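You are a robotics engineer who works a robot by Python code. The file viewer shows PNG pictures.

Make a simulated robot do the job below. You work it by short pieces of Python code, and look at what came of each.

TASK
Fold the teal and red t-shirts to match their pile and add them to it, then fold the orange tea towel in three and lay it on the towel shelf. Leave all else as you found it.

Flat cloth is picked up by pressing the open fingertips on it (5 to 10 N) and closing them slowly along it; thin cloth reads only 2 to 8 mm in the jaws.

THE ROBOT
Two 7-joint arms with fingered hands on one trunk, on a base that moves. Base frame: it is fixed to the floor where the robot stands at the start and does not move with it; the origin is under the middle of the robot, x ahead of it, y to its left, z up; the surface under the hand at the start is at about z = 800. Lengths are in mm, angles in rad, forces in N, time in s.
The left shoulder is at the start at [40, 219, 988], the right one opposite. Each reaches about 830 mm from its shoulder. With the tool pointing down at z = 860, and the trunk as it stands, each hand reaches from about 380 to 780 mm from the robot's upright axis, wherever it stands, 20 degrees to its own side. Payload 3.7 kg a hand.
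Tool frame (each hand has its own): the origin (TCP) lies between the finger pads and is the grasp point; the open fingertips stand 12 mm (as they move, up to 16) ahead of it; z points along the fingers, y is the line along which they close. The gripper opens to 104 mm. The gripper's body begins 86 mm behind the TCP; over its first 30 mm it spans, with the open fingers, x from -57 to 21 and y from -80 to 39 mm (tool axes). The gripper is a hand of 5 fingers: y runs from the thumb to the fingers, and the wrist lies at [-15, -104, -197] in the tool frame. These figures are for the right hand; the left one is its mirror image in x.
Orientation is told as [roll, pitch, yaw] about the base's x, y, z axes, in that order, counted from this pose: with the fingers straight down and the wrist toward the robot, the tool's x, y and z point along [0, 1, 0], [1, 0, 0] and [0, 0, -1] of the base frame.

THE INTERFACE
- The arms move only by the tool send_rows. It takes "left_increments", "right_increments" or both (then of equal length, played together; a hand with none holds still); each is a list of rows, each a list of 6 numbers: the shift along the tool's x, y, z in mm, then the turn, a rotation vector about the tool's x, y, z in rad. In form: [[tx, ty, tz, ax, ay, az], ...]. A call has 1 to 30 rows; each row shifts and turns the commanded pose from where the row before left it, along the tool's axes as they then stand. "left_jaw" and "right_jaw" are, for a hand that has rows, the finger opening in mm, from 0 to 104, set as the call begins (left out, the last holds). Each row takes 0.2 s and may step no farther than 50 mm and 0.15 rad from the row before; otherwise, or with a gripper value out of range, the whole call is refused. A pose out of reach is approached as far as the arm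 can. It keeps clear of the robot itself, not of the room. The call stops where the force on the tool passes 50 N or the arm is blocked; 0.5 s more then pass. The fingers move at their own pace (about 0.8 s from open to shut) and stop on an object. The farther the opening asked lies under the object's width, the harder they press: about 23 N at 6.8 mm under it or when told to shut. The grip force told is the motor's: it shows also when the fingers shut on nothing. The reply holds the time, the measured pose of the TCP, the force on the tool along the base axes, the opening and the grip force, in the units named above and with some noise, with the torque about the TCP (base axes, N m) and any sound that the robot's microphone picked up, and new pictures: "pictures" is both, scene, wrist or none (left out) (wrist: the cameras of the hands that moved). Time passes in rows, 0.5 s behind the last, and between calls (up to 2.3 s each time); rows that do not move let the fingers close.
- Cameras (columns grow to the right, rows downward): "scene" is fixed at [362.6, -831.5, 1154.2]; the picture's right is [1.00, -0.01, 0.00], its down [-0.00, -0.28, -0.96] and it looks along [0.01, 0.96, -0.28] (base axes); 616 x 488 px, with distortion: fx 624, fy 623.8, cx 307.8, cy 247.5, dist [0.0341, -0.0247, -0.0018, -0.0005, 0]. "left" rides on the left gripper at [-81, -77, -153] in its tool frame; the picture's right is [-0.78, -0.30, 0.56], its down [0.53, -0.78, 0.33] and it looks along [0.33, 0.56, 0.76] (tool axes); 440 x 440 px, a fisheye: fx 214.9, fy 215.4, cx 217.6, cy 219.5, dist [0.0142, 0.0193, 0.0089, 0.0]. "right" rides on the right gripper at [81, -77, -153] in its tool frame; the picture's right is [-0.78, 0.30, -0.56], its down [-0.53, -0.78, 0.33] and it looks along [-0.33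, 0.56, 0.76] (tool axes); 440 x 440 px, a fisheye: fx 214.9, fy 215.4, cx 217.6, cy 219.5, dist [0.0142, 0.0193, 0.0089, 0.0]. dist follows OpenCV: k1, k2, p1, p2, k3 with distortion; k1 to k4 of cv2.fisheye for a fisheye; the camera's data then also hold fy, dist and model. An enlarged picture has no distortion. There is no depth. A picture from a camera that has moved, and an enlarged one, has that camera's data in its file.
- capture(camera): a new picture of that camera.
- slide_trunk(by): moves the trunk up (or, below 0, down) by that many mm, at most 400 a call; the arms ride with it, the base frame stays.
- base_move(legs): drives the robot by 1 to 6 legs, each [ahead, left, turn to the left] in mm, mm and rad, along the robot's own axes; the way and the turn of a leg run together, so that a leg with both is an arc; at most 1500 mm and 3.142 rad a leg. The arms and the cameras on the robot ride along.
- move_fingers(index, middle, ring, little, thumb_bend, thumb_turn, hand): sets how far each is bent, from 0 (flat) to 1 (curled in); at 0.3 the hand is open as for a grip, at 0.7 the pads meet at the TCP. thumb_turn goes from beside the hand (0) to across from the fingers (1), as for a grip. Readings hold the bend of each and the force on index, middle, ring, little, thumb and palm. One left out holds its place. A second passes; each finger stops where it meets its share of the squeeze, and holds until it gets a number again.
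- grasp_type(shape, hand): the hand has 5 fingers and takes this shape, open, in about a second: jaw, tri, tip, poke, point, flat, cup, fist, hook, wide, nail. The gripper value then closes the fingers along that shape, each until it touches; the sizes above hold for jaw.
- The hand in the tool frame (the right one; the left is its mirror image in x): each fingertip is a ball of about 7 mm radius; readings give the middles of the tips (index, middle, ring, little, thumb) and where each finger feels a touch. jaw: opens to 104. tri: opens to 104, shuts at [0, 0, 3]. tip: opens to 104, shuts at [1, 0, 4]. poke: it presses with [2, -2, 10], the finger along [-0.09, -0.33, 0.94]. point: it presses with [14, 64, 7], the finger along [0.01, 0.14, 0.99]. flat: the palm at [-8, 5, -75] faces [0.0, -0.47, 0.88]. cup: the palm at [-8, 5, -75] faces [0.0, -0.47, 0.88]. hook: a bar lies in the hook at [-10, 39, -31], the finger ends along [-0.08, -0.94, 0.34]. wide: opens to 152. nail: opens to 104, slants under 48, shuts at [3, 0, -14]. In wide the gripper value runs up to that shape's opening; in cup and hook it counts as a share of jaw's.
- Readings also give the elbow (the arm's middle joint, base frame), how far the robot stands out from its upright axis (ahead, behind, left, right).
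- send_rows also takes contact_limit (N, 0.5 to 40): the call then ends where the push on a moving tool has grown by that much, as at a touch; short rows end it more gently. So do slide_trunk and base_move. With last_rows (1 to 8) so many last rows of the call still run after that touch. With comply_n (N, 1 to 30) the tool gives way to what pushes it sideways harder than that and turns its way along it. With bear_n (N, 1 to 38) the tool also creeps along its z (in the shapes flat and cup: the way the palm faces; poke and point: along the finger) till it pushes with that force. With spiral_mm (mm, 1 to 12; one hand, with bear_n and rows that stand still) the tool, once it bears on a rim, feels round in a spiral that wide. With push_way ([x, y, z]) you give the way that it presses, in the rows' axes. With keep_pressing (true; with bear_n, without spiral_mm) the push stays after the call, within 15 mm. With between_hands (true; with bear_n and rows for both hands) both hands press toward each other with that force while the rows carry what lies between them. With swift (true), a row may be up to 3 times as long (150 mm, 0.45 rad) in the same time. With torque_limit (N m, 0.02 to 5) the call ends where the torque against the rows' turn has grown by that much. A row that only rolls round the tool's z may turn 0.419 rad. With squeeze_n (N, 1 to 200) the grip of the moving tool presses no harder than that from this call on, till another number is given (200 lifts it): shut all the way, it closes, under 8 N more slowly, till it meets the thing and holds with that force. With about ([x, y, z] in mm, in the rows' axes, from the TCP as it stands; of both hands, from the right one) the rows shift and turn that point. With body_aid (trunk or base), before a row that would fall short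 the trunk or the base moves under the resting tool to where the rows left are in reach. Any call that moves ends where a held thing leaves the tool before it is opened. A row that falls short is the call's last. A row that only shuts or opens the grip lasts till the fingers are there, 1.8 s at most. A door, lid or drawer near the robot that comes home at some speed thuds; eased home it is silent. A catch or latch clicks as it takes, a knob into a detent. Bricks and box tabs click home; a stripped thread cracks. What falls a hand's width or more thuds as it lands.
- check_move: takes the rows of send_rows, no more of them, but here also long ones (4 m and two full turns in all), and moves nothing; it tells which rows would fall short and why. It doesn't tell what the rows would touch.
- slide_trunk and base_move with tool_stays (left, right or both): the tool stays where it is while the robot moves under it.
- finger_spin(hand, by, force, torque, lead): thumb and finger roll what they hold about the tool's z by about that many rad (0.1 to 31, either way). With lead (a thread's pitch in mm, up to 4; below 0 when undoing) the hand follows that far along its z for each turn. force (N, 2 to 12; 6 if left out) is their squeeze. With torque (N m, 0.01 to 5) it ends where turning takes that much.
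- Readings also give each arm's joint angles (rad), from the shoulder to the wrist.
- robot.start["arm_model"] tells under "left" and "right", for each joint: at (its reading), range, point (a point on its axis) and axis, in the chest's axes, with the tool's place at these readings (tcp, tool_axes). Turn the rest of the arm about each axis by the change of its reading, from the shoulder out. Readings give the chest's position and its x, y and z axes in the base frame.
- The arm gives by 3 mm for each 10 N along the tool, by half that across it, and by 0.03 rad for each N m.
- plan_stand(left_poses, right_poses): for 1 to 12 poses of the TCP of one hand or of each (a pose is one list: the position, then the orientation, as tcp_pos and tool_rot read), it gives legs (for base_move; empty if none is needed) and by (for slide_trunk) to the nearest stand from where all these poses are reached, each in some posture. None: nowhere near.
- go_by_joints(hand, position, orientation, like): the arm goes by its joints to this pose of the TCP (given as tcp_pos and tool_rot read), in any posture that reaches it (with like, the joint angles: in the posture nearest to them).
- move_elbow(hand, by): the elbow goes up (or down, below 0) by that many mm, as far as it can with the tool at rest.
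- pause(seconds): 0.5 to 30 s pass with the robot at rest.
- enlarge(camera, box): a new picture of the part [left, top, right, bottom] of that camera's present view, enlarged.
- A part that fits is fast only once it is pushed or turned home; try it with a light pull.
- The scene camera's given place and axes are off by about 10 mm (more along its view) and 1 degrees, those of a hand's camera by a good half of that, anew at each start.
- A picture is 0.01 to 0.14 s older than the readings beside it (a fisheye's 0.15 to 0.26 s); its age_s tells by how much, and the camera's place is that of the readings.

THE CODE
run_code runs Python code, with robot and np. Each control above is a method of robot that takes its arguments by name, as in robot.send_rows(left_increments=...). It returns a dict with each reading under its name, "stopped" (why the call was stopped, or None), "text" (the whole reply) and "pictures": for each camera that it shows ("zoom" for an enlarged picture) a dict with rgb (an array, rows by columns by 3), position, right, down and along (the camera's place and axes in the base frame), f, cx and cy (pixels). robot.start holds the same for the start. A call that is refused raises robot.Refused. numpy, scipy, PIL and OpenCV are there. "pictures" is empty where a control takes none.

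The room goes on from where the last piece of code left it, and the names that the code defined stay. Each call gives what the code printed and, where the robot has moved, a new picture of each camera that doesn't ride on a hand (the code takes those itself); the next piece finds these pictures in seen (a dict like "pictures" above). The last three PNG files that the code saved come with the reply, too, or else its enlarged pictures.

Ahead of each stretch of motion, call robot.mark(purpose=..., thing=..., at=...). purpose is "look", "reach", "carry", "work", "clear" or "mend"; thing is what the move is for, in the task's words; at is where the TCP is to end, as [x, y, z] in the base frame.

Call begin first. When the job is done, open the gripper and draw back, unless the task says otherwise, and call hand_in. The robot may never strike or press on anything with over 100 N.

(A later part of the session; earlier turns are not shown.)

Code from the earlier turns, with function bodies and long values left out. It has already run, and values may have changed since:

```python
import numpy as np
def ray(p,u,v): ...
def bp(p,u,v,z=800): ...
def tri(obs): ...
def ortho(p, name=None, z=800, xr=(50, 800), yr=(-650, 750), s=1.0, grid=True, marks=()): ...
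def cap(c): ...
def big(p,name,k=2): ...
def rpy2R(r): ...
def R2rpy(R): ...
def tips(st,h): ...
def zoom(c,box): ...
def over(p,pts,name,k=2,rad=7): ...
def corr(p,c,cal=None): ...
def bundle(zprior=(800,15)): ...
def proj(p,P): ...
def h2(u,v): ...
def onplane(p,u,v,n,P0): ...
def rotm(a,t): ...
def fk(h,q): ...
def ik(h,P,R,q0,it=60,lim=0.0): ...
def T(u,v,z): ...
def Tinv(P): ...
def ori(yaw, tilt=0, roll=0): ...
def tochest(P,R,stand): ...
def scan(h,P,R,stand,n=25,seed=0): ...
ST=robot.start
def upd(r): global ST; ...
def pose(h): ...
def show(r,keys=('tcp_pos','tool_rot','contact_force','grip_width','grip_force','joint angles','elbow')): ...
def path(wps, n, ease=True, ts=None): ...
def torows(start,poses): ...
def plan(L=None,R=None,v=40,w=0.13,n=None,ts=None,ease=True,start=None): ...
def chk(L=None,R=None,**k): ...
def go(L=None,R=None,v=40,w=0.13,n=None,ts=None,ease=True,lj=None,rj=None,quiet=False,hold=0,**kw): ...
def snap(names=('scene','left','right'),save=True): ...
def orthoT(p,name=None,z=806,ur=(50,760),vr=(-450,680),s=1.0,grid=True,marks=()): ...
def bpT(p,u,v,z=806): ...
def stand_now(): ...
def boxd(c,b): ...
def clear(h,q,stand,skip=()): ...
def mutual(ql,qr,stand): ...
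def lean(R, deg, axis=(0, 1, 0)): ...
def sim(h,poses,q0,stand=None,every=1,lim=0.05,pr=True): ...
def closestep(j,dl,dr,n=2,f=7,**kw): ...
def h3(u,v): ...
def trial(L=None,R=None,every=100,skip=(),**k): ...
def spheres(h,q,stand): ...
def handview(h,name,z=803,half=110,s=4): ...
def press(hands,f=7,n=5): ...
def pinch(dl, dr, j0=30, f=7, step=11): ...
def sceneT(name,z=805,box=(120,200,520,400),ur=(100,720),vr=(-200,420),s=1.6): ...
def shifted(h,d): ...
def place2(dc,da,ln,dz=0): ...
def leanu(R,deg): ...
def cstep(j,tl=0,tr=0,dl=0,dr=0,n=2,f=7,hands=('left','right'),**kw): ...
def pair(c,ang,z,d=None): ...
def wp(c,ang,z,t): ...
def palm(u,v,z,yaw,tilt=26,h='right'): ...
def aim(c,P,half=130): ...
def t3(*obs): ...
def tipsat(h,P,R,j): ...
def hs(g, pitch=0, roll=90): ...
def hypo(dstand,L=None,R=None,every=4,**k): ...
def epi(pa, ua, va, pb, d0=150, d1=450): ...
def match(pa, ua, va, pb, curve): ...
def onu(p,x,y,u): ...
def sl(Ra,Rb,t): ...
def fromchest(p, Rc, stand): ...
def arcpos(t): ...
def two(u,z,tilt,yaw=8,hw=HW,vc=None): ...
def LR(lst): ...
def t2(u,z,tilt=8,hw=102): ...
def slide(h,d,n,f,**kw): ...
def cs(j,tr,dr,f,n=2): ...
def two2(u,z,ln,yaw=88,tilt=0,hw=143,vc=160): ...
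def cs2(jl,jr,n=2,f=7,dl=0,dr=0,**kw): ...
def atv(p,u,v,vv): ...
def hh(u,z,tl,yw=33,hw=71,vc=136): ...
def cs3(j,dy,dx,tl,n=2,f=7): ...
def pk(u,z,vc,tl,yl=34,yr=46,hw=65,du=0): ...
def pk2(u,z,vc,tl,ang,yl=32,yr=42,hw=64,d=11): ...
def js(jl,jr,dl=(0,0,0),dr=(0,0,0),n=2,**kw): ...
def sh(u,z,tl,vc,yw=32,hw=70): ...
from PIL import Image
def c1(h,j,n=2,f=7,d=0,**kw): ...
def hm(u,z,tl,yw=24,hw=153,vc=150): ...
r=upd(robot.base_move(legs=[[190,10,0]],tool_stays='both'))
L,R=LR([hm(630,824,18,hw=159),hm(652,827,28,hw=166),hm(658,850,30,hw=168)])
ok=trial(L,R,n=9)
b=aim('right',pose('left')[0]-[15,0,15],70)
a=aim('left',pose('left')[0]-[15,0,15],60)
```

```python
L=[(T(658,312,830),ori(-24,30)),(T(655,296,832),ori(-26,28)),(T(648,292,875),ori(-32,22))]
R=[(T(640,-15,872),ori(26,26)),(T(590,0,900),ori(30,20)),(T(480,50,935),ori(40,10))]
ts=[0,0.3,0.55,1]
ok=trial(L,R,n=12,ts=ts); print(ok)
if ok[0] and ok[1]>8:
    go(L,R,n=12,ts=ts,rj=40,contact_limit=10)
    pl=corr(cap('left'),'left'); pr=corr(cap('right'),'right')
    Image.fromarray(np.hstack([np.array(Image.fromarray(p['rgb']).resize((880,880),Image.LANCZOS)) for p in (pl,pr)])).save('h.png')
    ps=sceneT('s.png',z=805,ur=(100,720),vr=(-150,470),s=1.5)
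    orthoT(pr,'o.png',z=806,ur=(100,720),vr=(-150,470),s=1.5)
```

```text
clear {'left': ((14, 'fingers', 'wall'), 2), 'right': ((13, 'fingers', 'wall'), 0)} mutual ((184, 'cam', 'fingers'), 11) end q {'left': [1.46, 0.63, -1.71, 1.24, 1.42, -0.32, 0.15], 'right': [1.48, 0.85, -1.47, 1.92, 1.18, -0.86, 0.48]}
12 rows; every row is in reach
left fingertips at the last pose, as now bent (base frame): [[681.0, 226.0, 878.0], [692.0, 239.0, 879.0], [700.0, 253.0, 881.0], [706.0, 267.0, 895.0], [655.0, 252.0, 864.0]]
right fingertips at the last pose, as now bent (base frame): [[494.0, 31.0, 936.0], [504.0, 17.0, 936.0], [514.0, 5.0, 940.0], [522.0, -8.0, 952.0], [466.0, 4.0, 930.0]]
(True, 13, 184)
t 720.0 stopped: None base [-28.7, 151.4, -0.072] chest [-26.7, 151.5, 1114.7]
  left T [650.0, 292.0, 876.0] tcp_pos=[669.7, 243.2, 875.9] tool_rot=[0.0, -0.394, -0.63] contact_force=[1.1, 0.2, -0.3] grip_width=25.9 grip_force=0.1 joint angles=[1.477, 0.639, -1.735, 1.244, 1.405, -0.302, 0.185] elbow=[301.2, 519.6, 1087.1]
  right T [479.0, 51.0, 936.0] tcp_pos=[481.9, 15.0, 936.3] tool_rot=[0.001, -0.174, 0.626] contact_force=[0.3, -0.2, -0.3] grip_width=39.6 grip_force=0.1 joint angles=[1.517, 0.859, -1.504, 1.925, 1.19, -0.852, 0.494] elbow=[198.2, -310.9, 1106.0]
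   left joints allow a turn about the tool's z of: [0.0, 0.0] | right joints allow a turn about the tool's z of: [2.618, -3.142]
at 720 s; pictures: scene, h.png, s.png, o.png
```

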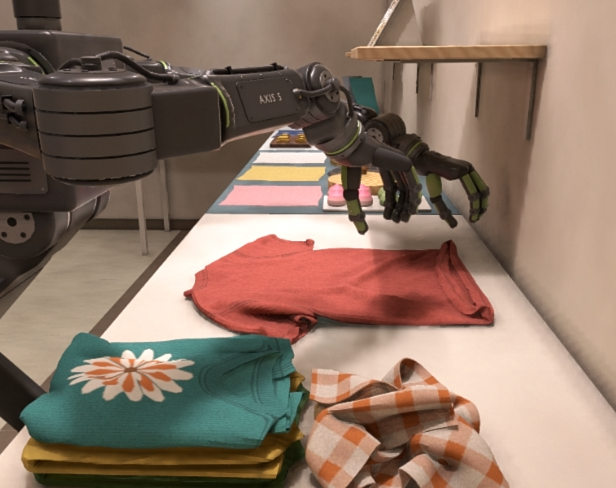

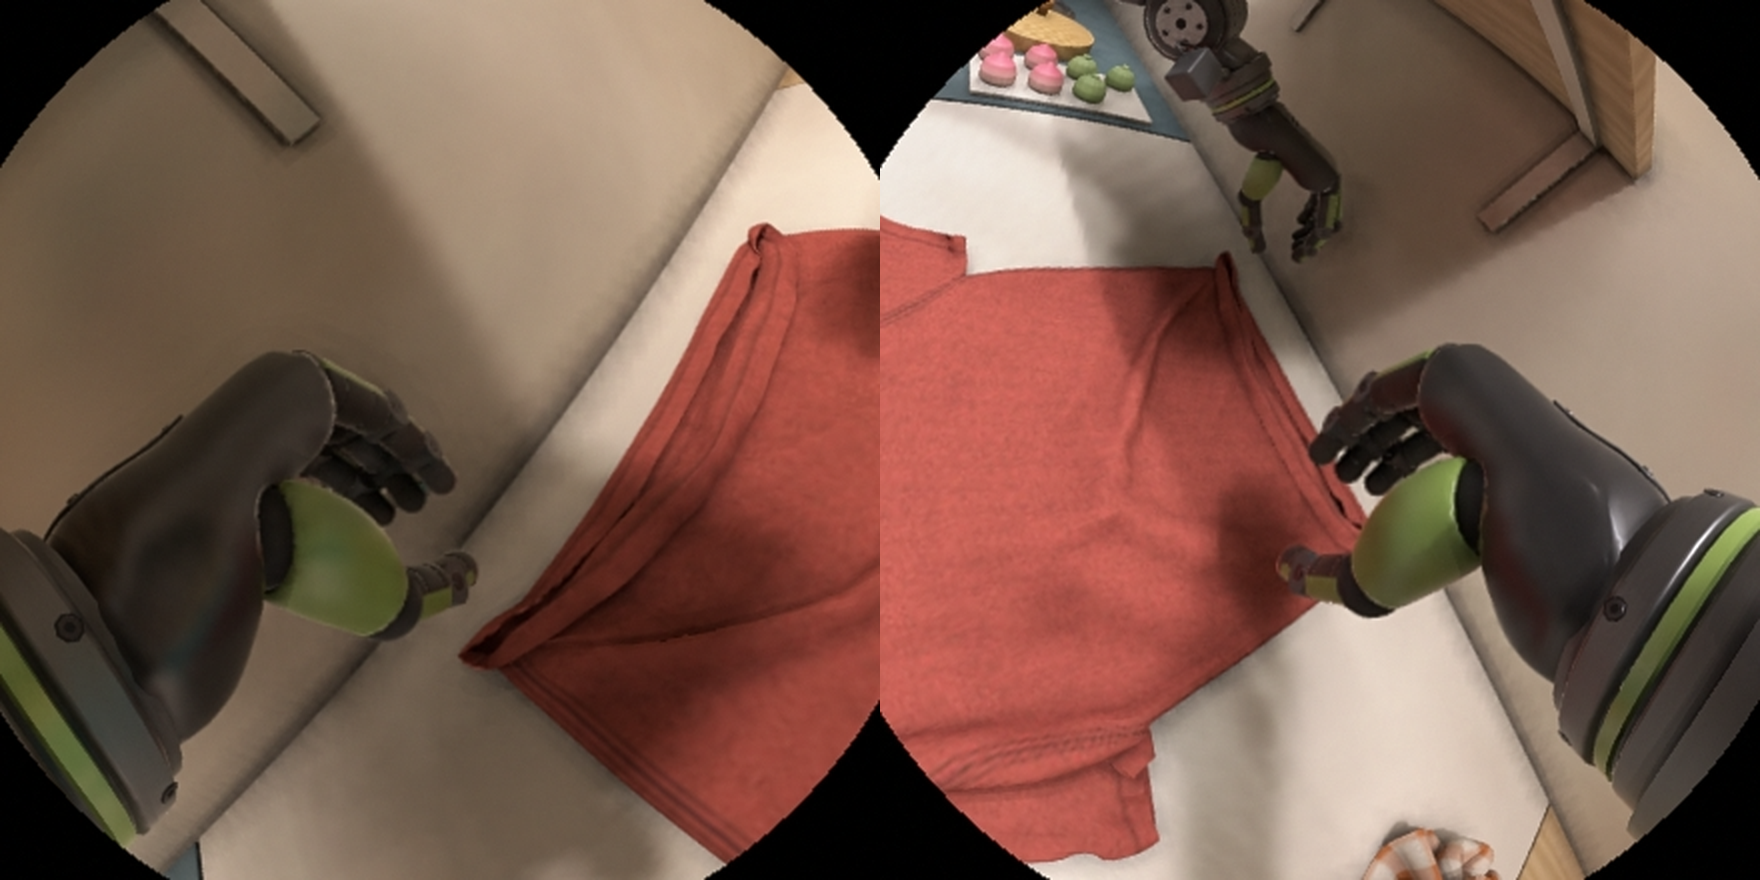

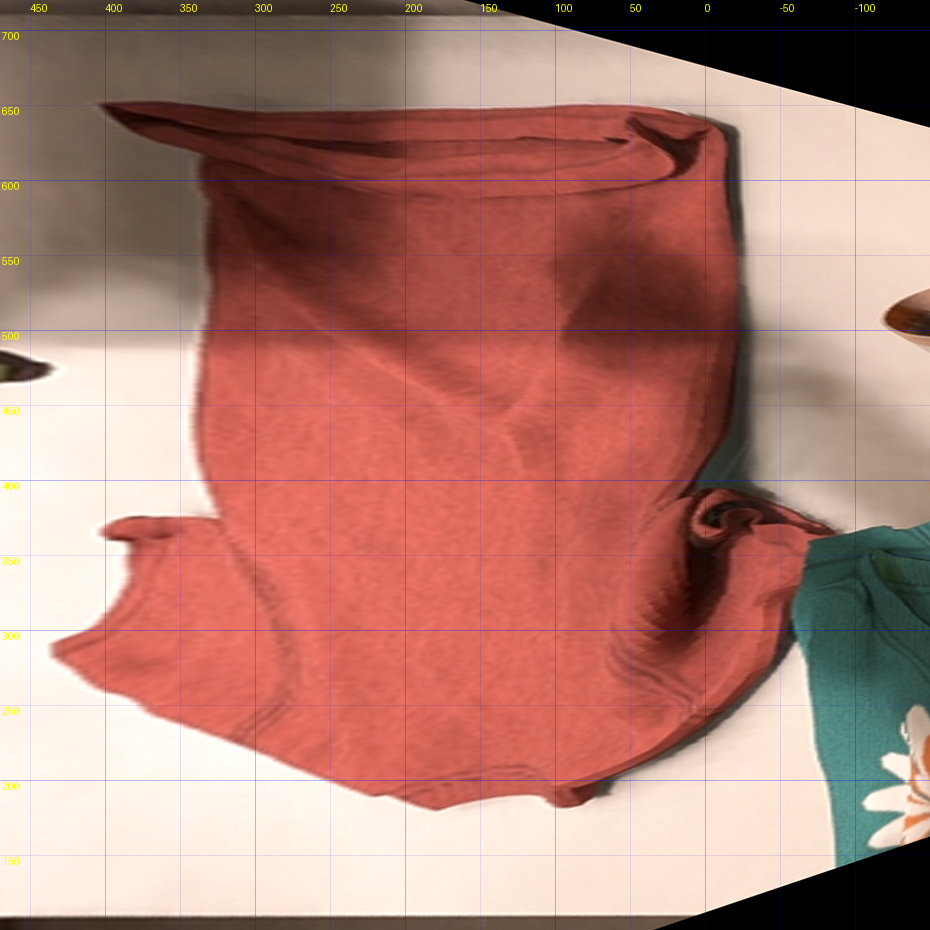

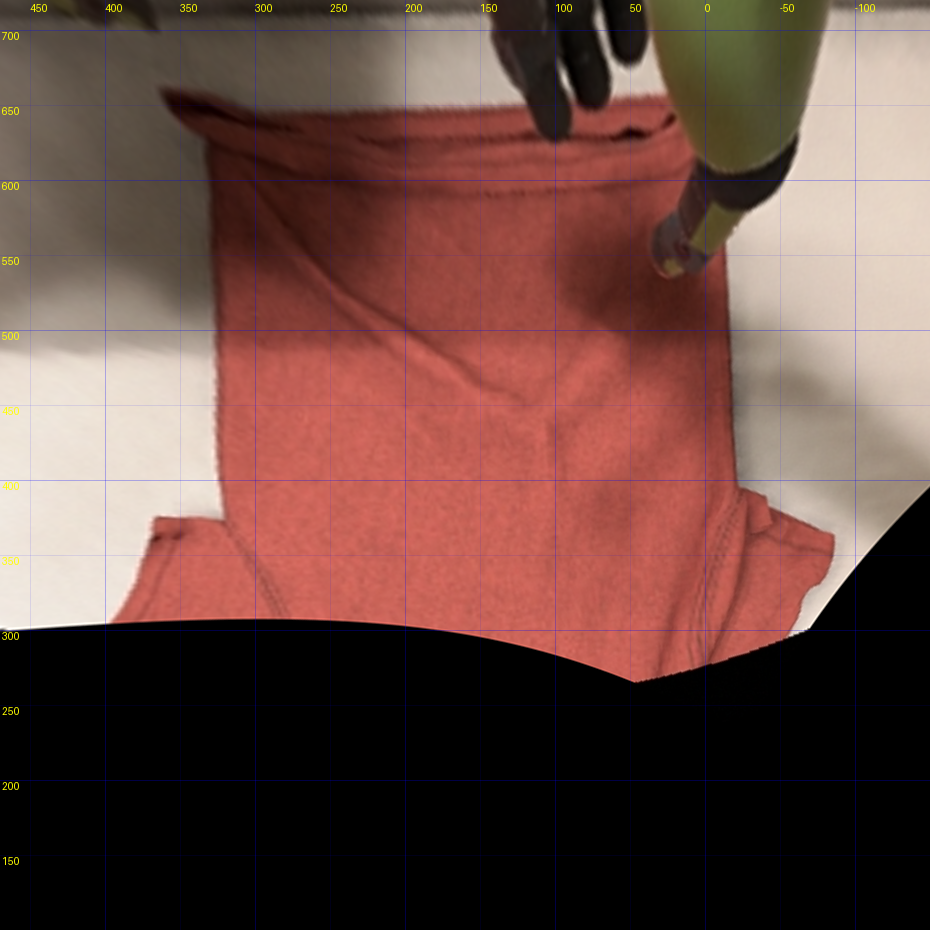

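```python
robot.mark(purpose='reach',thing='red t-shirt',at=T(297,378,817).tolist())
L=[(T(630,310,880),lean(ori(-60,10),-12)),(T(614,317,845),lean(ori(-82,2),-22))]
R=[(T(330,200,925),ori(56,4)),(T(297,378,834),ori(66,0))]
ok=trial(L,R,v=32); print(ok)
if ok[0] and ok[1]>12 and ok[2]>15:
    go(L,R,v=32,lj=30,rj=40)
    handview('left','a.png',z=808,half=80,s=5); handview('right','b.png',z=805,half=100,s=4)
```

```text
clear {'left': ((15, 'fingers', 'wall'), 0), 'right': ((83, 'knuckle', 'table'), 16)} mutual ((78, 'fore', 'knuckle'), 16) end q {'left': [1.33, 0.59, -1.41, 1.02, 1.97, -0.86, -1.39], 'right': [1.39, -0.11, -1.68, 1.64, 0.95, -0.99, 0.77]}
17 rows; every row is in reach
left fingertips at the last pose, as now bent (base frame): [[632.0, 250.0, 840.0], [648.0, 250.0, 846.0], [661.0, 252.0, 855.0], [670.0, 251.0, 873.0], [635.0, 289.0, 840.0]]
right fingertips at the last pose, as now bent (base frame): [[332.0, 382.0, 830.0], [347.0, 374.0, 830.0], [362.0, 367.0, 833.0], [375.0, 361.0, 846.0], [311.0, 330.0, 831.0]]
(True, 15, 78)
t 724.5 stopped: None base [-28.7, 151.4, -0.072] chest [-25.9, 154.0, 1114.2]
  left T [614.0, 315.0, 843.0] tcp_pos=[635.6, 269.1, 843.0] tool_rot=[0.377, -0.084, -1.528] contact_force=[0.3, -0.8, 0.6] grip_width=30.4 grip_force=0.1 joint angles=[1.342, 0.595, -1.433, 1.035, 1.979, -0.855, -1.381] elbow=[304.9, 511.8, 1053.9]
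  right T [296.0, 377.0, 834.0] tcp_pos=[322.7, 354.4, 834.0] tool_rot=[-0.001, -0.003, 1.074] contact_force=[0.1, -0.4, 0.3] grip_width=39.6 grip_force=0.0 joint angles=[1.342, -0.103, -1.635, 1.658, 0.916, -1.04, 0.745] elbow=[302.8, -38.1, 1042.2]
   left joints allow a turn about the tool's z of: [0.698, -0.349] | right joints allow a turn about the tool's z of: [1.047, -1.396]
at 725 s; pictures: scene, a.png, b.png
```

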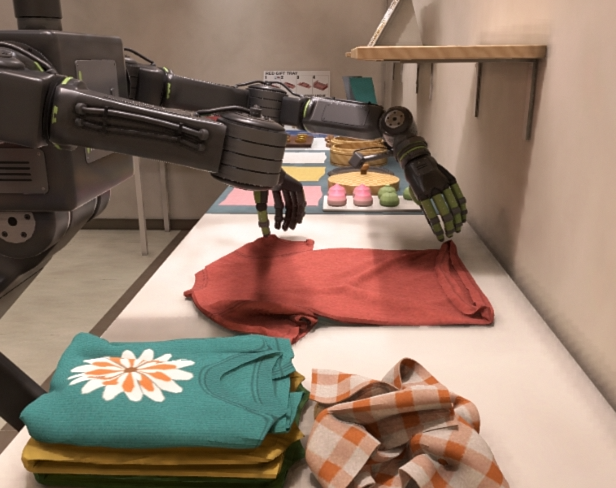

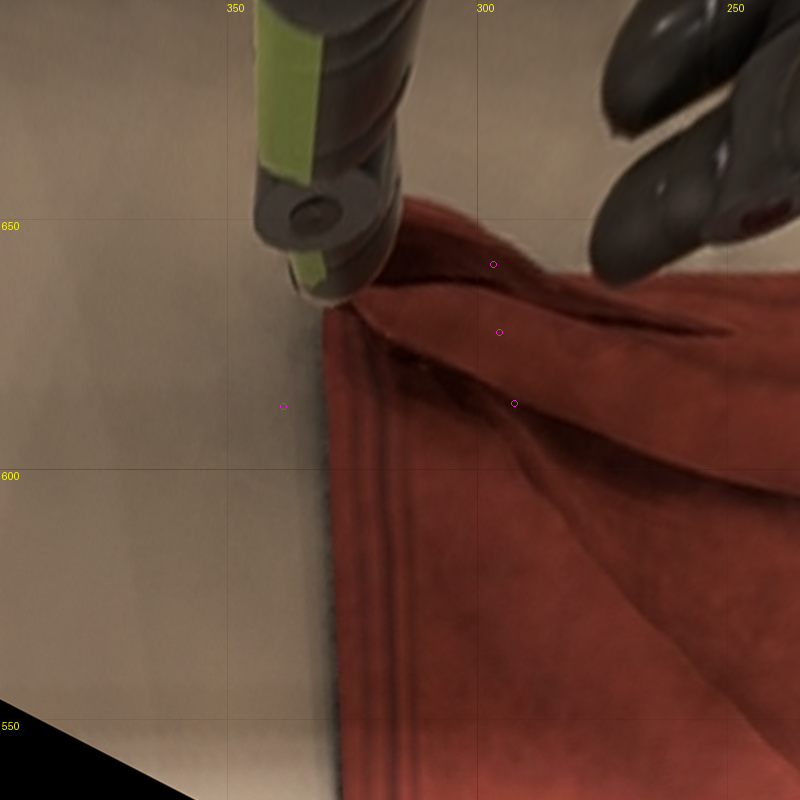

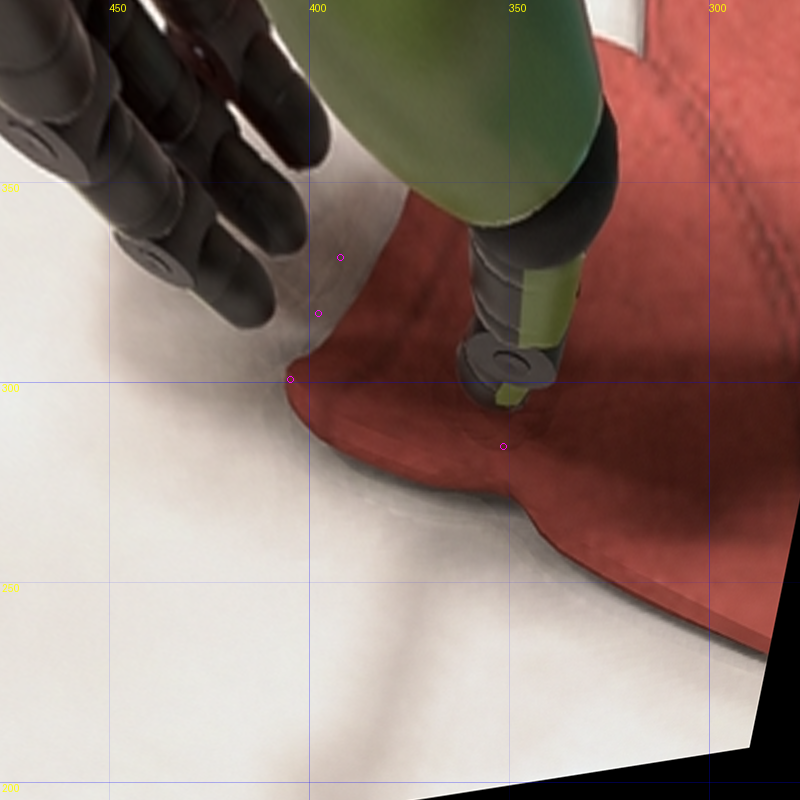

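```python
go([(T(611,316,817),lean(ori(-82,2),-22))],[(T(305,378,817),ori(66,0))],v=9,quiet=True)
cs2(30,40,n=3,squeeze_n=22); cs2(22,30); cs2(14,20); cs2(7,10); cs2(0,0,n=3)
go([(T(611,312,848),lean(ori(-82,0),-22))],[(T(304,372,850),ori(68,2))],v=12)
a=aim('left',pose('left')[0]-[0,0,15],60); big(a,'a.png'); b=aim('right',pose('right')[0]-[0,0,15],70); big(b,'b.png')
c=aim('scene',T(450,330,826),230); big(c,'c.png')
```

```text
30 40 [('l', 5.5, 30.4, 0.0, [802.1, 809.3, 801.3]), ('r', 7.0, 40.1, 0.1, [802.0, 801.9, 802.7])] None
22 30 [('l', 7.3, 16.6, 1.0, [803.7, 808.7, 803.3]), ('r', 10.1, 20.6, 0.7, [801.0, 800.2, 803.3])] None
14 20 [('l', 7.4, 9.3, 1.2, [802.7, 808.6, 803.2]), ('r', 9.4, 18.0, 0.1, [800.8, 802.6, 802.9])] None
7 10 [('l', 8.4, 7.4, 4.8, [802.7, 809.3, 805.0]), ('r', 5.9, 9.1, 5.7, [801.4, 803.0, 804.6])] None
0 0 [('l', 6.4, 3.3, 22.1, [801.4, 807.1, 804.3]), ('r', 6.1, 3.3, 21.9, [800.1, 800.5, 803.0])] None
t 734.2 stopped: None base [-28.7, 151.4, -0.072] chest [-27.8, 153.9, 1114.5]
  left T [611.0, 312.0, 845.0] tcp_pos=[632.3, 265.8, 844.8] tool_rot=[0.379, -0.045, -1.52] contact_force=[-0.4, 0.0, -0.4] grip_width=3.0 grip_force=21.6 joint angles=[1.356, 0.597, -1.45, 1.075, 1.909, -0.846, -1.304] elbow=[305.0, 512.4, 1058.1]
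  right T [304.0, 370.0, 848.0] tcp_pos=[330.3, 346.6, 847.5] tool_rot=[0.004, -0.028, 1.112] contact_force=[0.5, 0.3, 0.2] grip_width=2.4 grip_force=21.7 joint angles=[1.297, -0.059, -1.553, 1.686, 0.923, -1.065, 0.637] elbow=[300.8, -51.1, 1027.9]
   left joints allow a turn about the tool's z of: [0.698, -0.349] | right joints allow a turn about the tool's z of: [1.047, -1.571]
at 734 s; pictures: scene, a.png, b.png, c.png
```

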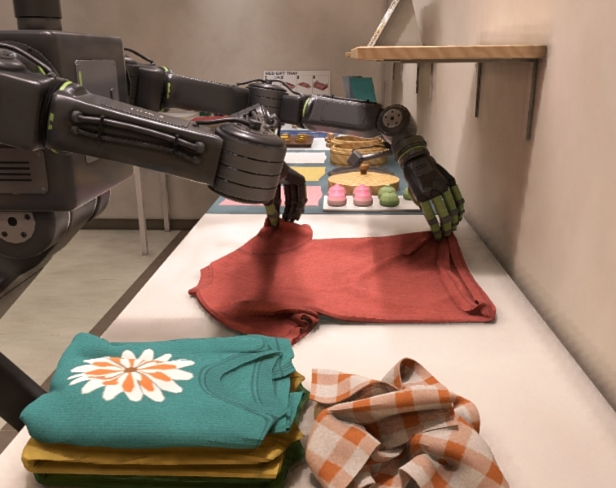

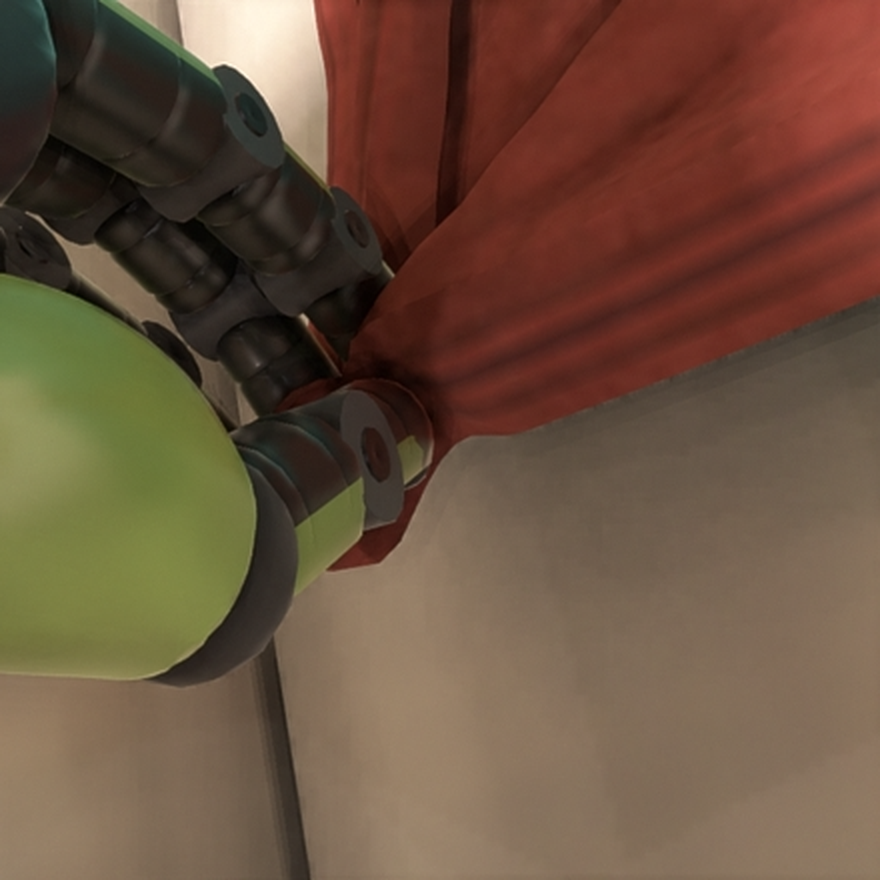

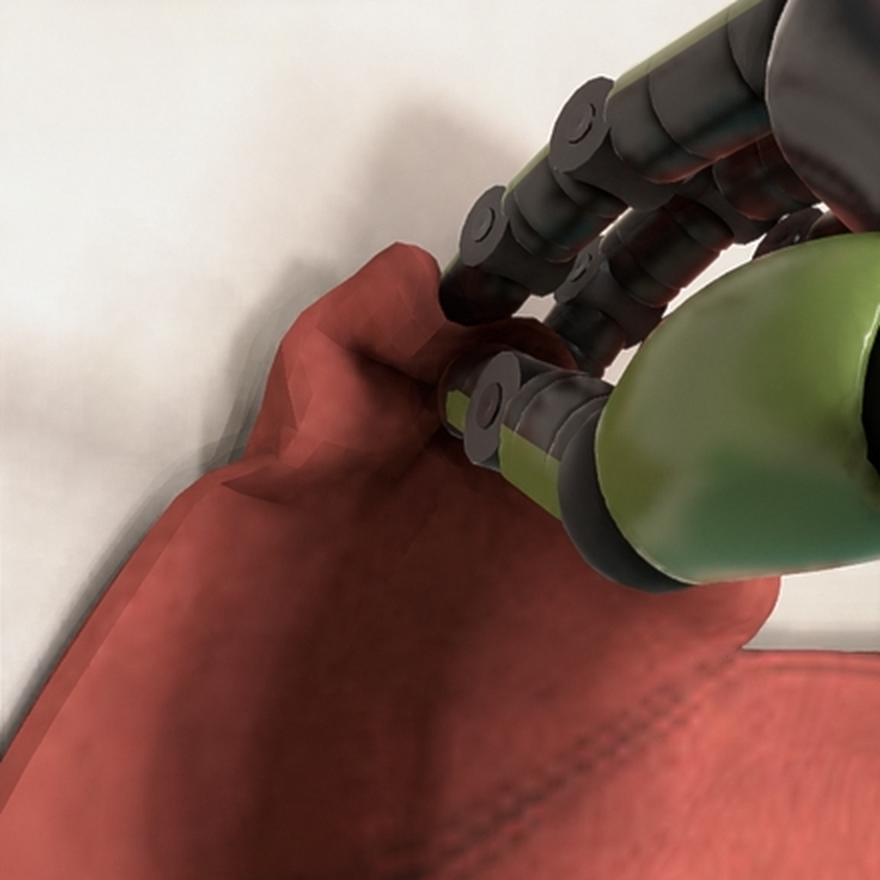

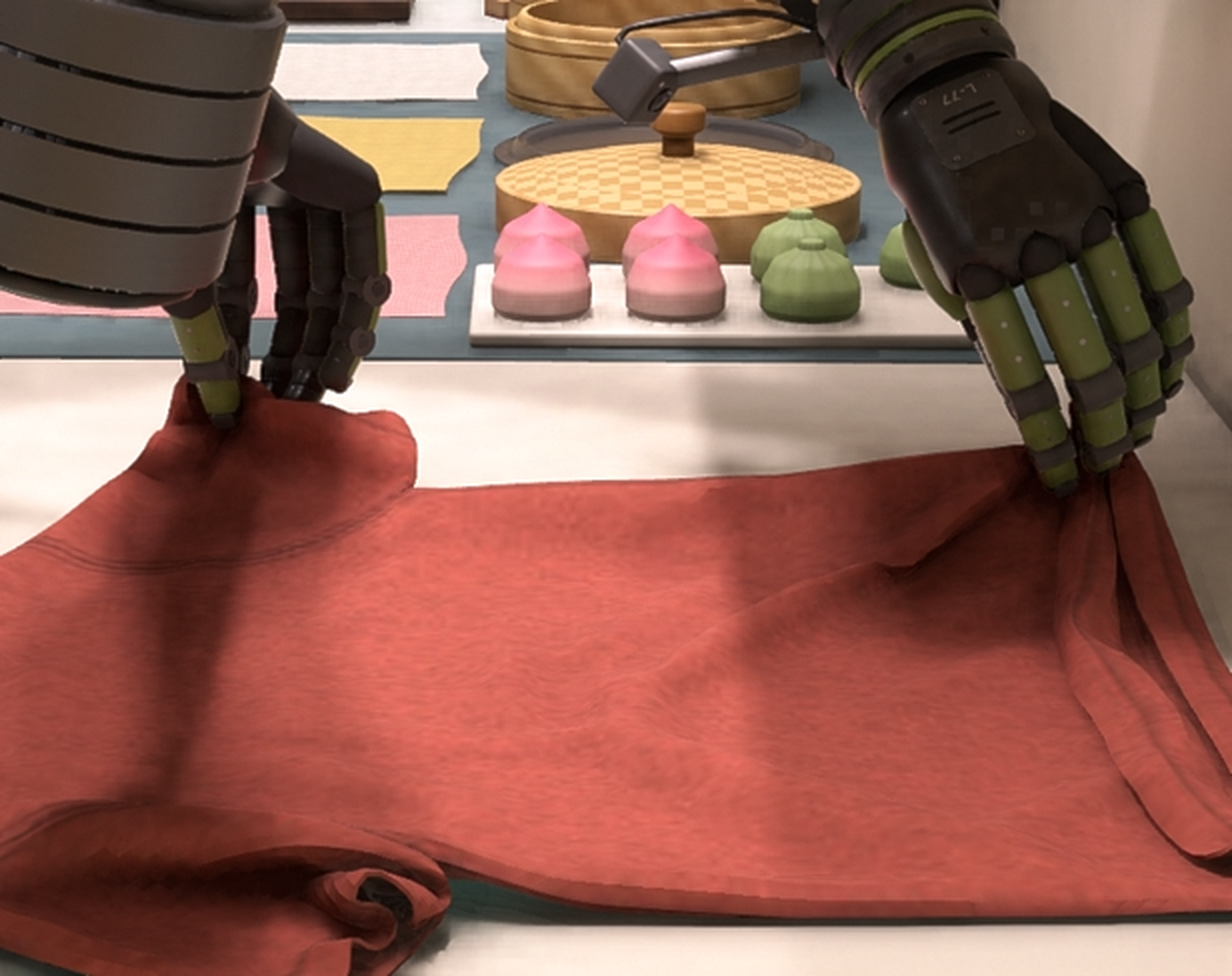

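```python
ps=sceneT('s.png',z=806,ur=(100,720),vr=(-150,470),s=1.5)
pl=corr(cap('left'),'left'); pr=corr(cap('right'),'right')
orthoT(pl,'o.png',z=806,ur=(100,720),vr=(-150,470),s=1.5)
```

```text
at 734 s; pictures: s.png, o.png
```

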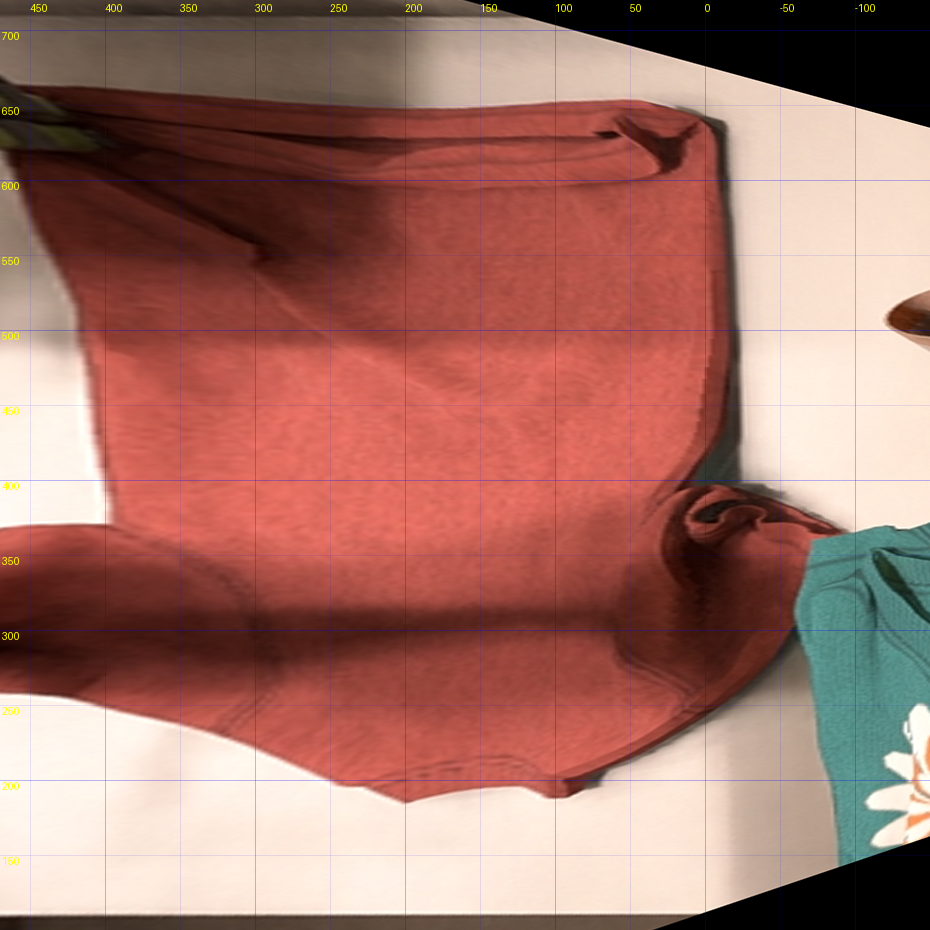

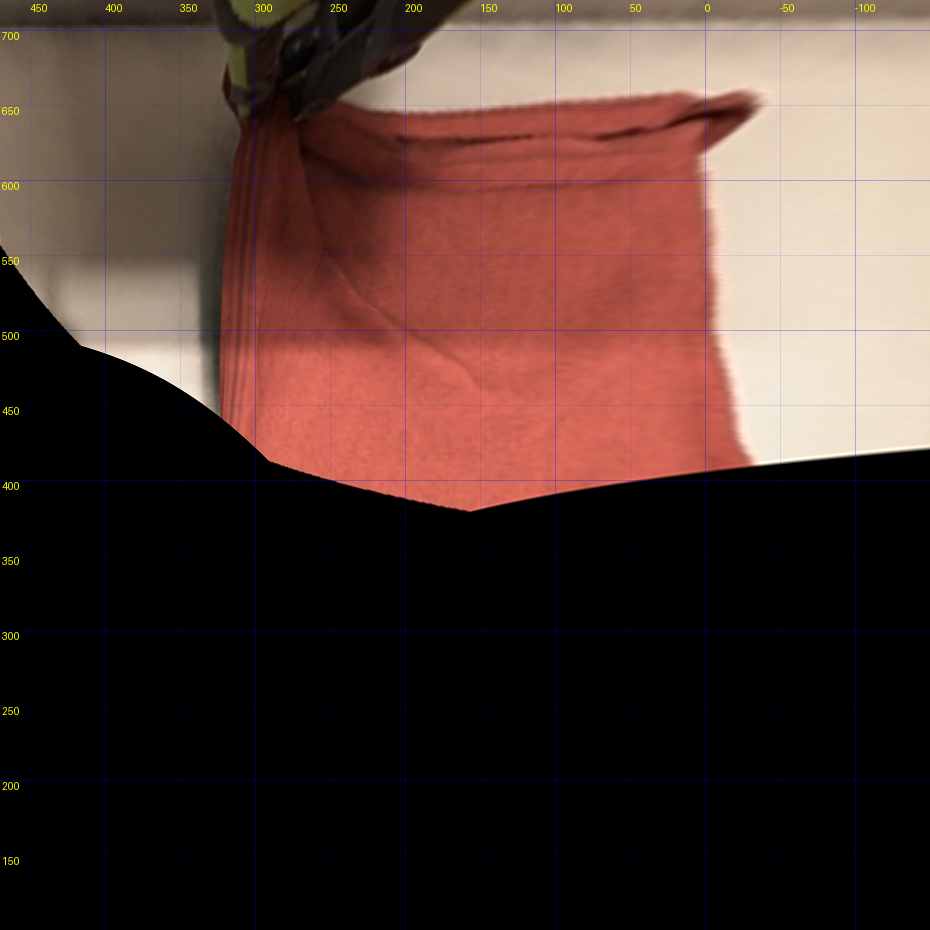

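```python
robot.mark(purpose='work',thing='red t-shirt',at=T(304,157,828).tolist())
L=[];R=[]
for th in (55,90,125,155,168):
    a=np.radians(th); f=(th-20)/148
    L.append((T(612,263+(50 if th<90 else 41)*np.cos(a),826+40*np.sin(a)),lean(ori(-82,-16*f),-22-4*f)))
    R.append((T(304,261+(110 if th<90 else 103)*np.cos(a),822+82*np.sin(a)),ori(68+20*f,2+20*f)))
ok=trial(L,R,v=20); print(ok)
if ok[0] and ok[1]>12 and ok[2]>15:
    go(L,R,v=20)
    ps=sceneT('s.png',z=810,ur=(100,720),vr=(-150,470),s=1.5); big(ps,'a.png')
    pl=corr(cap('left'),'left'); pr=corr(cap('right'),'right')
    Image.fromarray(np.hstack([np.array(Image.fromarray(p['rgb']).resize((880,880),Image.LANCZOS)) for p in (pl,pr)])).save('h.png')
```

```text
clear {'left': ((18, 'wrist', 'shelf'), 7), 'right': ((75, 'elbow', 'pile'), 15)} mutual ((69, 'fore', 'knuckle'), 1) end q {'left': [1.5, 0.33, -1.73, 1.1, 1.5, -0.77, -0.7], 'right': [1.12, 0.81, -1.51, 2.08, 1.64, -0.52, -0.55]}
16 rows; every row is in reach
left fingertips at the last pose, as now bent (base frame): [[625.0, 169.0, 826.0], [639.0, 172.0, 833.0], [651.0, 177.0, 844.0], [660.0, 172.0, 862.0], [626.0, 183.0, 832.0]]
right fingertips at the last pose, as now bent (base frame): [[308.0, 149.0, 838.0], [327.0, 145.0, 838.0], [342.0, 139.0, 839.0], [356.0, 134.0, 853.0], [314.0, 137.0, 837.0]]
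(True, 18, 69)
t 738.5 stopped: None base [-28.7, 151.4, -0.072] chest [-26.5, 152.7, 1112.5]
  left T [610.0, 224.0, 833.0] tcp_pos=[624.5, 178.2, 832.8] tool_rot=[0.458, 0.188, -1.395] contact_force=[-1.1, -0.4, 0.2] grip_width=3.0 grip_force=22.2 joint angles=[1.508, 0.354, -1.738, 1.136, 1.494, -0.763, -0.679] elbow=[333.7, 434.8, 1092.6]
  right T [303.0, 163.0, 839.0] tcp_pos=[314.2, 140.1, 839.3] tool_rot=[-0.005, -0.384, 1.467] contact_force=[-0.4, -0.1, 0.6] grip_width=2.3 grip_force=21.7 joint angles=[1.129, 0.803, -1.517, 2.087, 1.604, -0.518, -0.515] elbow=[189.7, -296.0, 1015.1]
   left joints allow a turn about the tool's z of: [0.698, -2.793] | right joints allow a turn about the tool's z of: [0.0, -3.142]
at 740 s; pictures: scene, s.png, a.png, h.png
```

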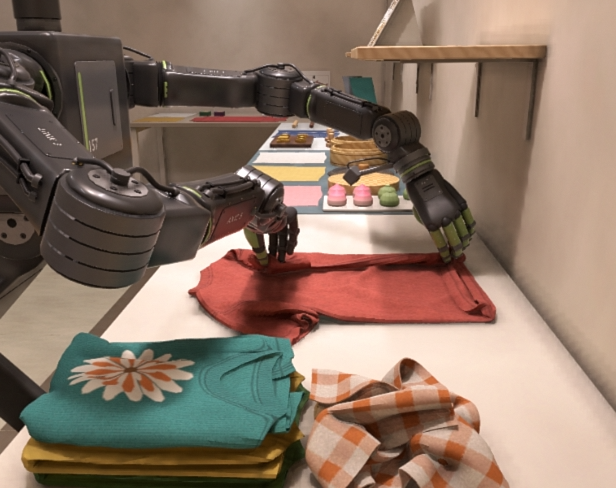

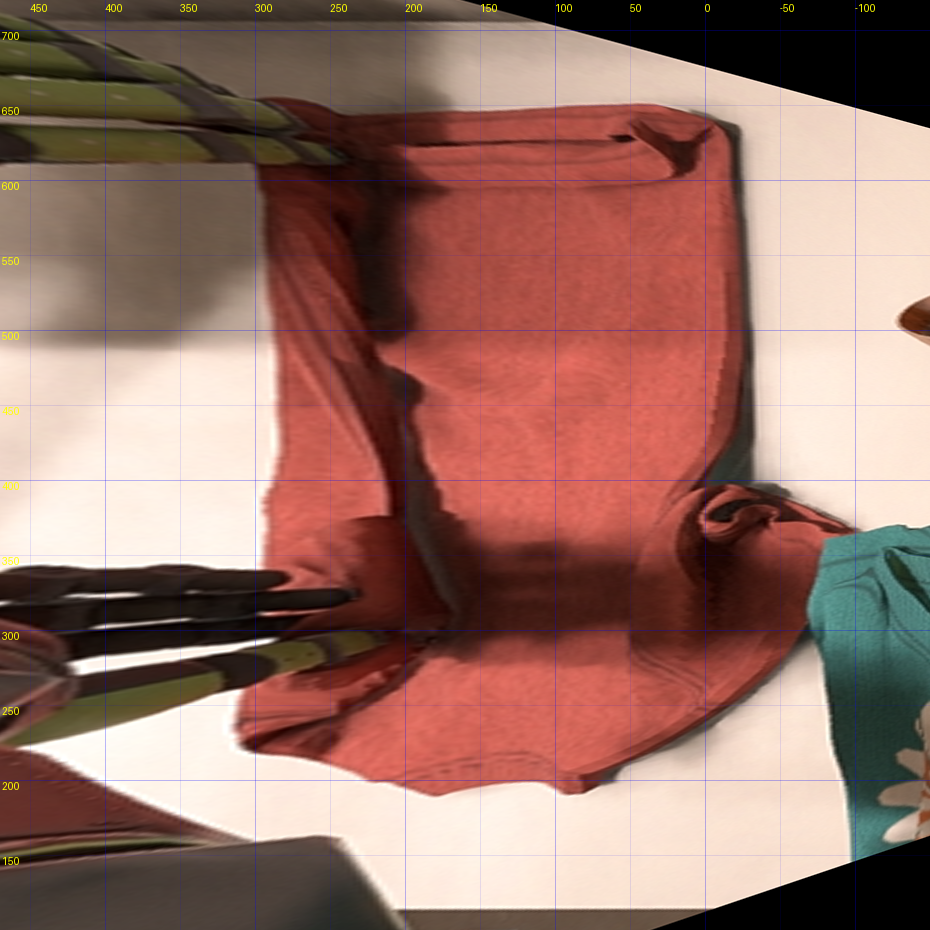

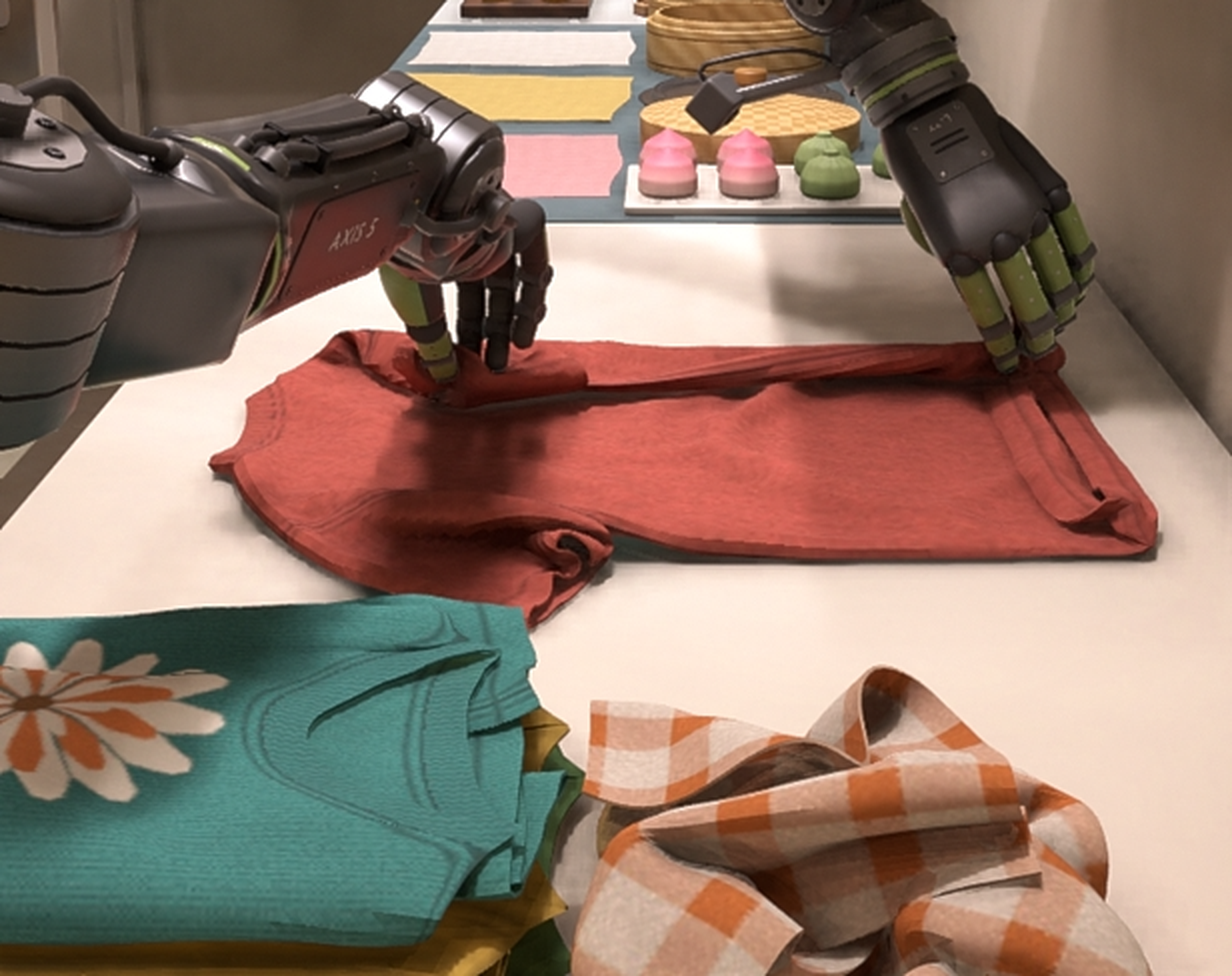

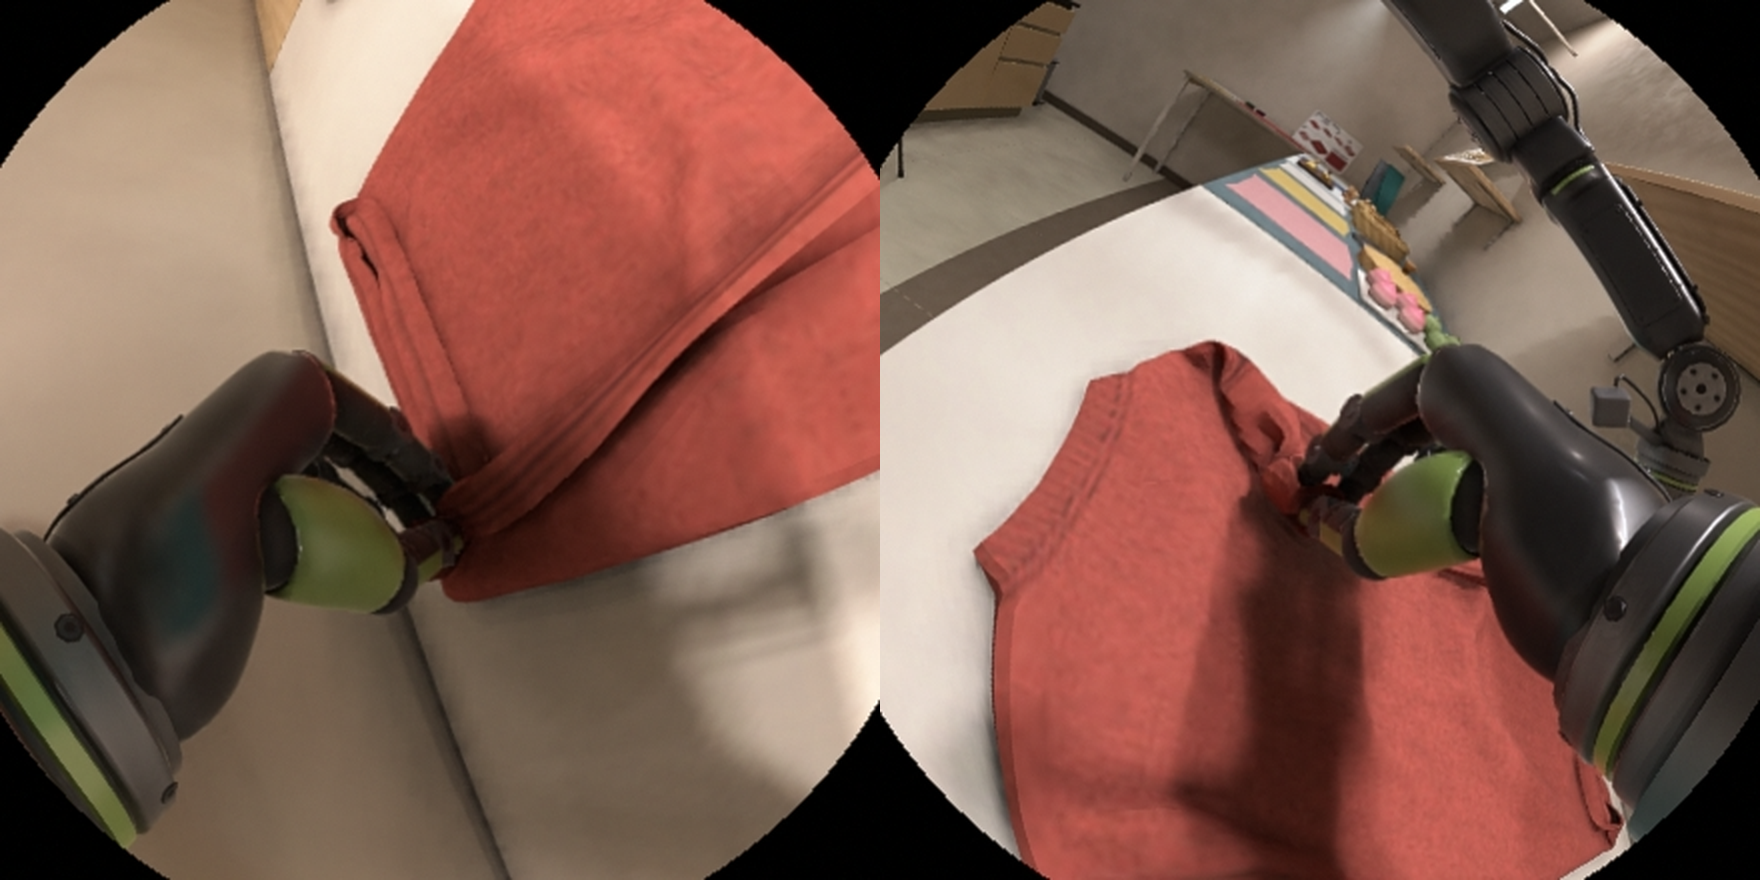

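```python
orthoT(pl,'o.png',z=811,ur=(350,700),vr=(100,350),s=2.6); orthoT(pr,'o2.png',z=812,ur=(150,400),vr=(50,350),s=2.8)
print(t3((ps,350,331),(pr,1218-880,341)), t3((ps,247,399),(pr,1090-880,381)), t3((ps,210,463),(pr,975-880,550)))
```

```text
(array([233.3, 263.8, 823.5]), [[-1.0, 1.0], [1.0, -0.0]]) (array([187.7, 187.8, 807.7]), [[-0.0, 0.0], [0.0, 0.0]]) (array([190.2,  87.9, 808.2]), [[-0.0, -0.0], [0.0, 0.0]])
at 740 s; pictures: o.png, o2.png
```

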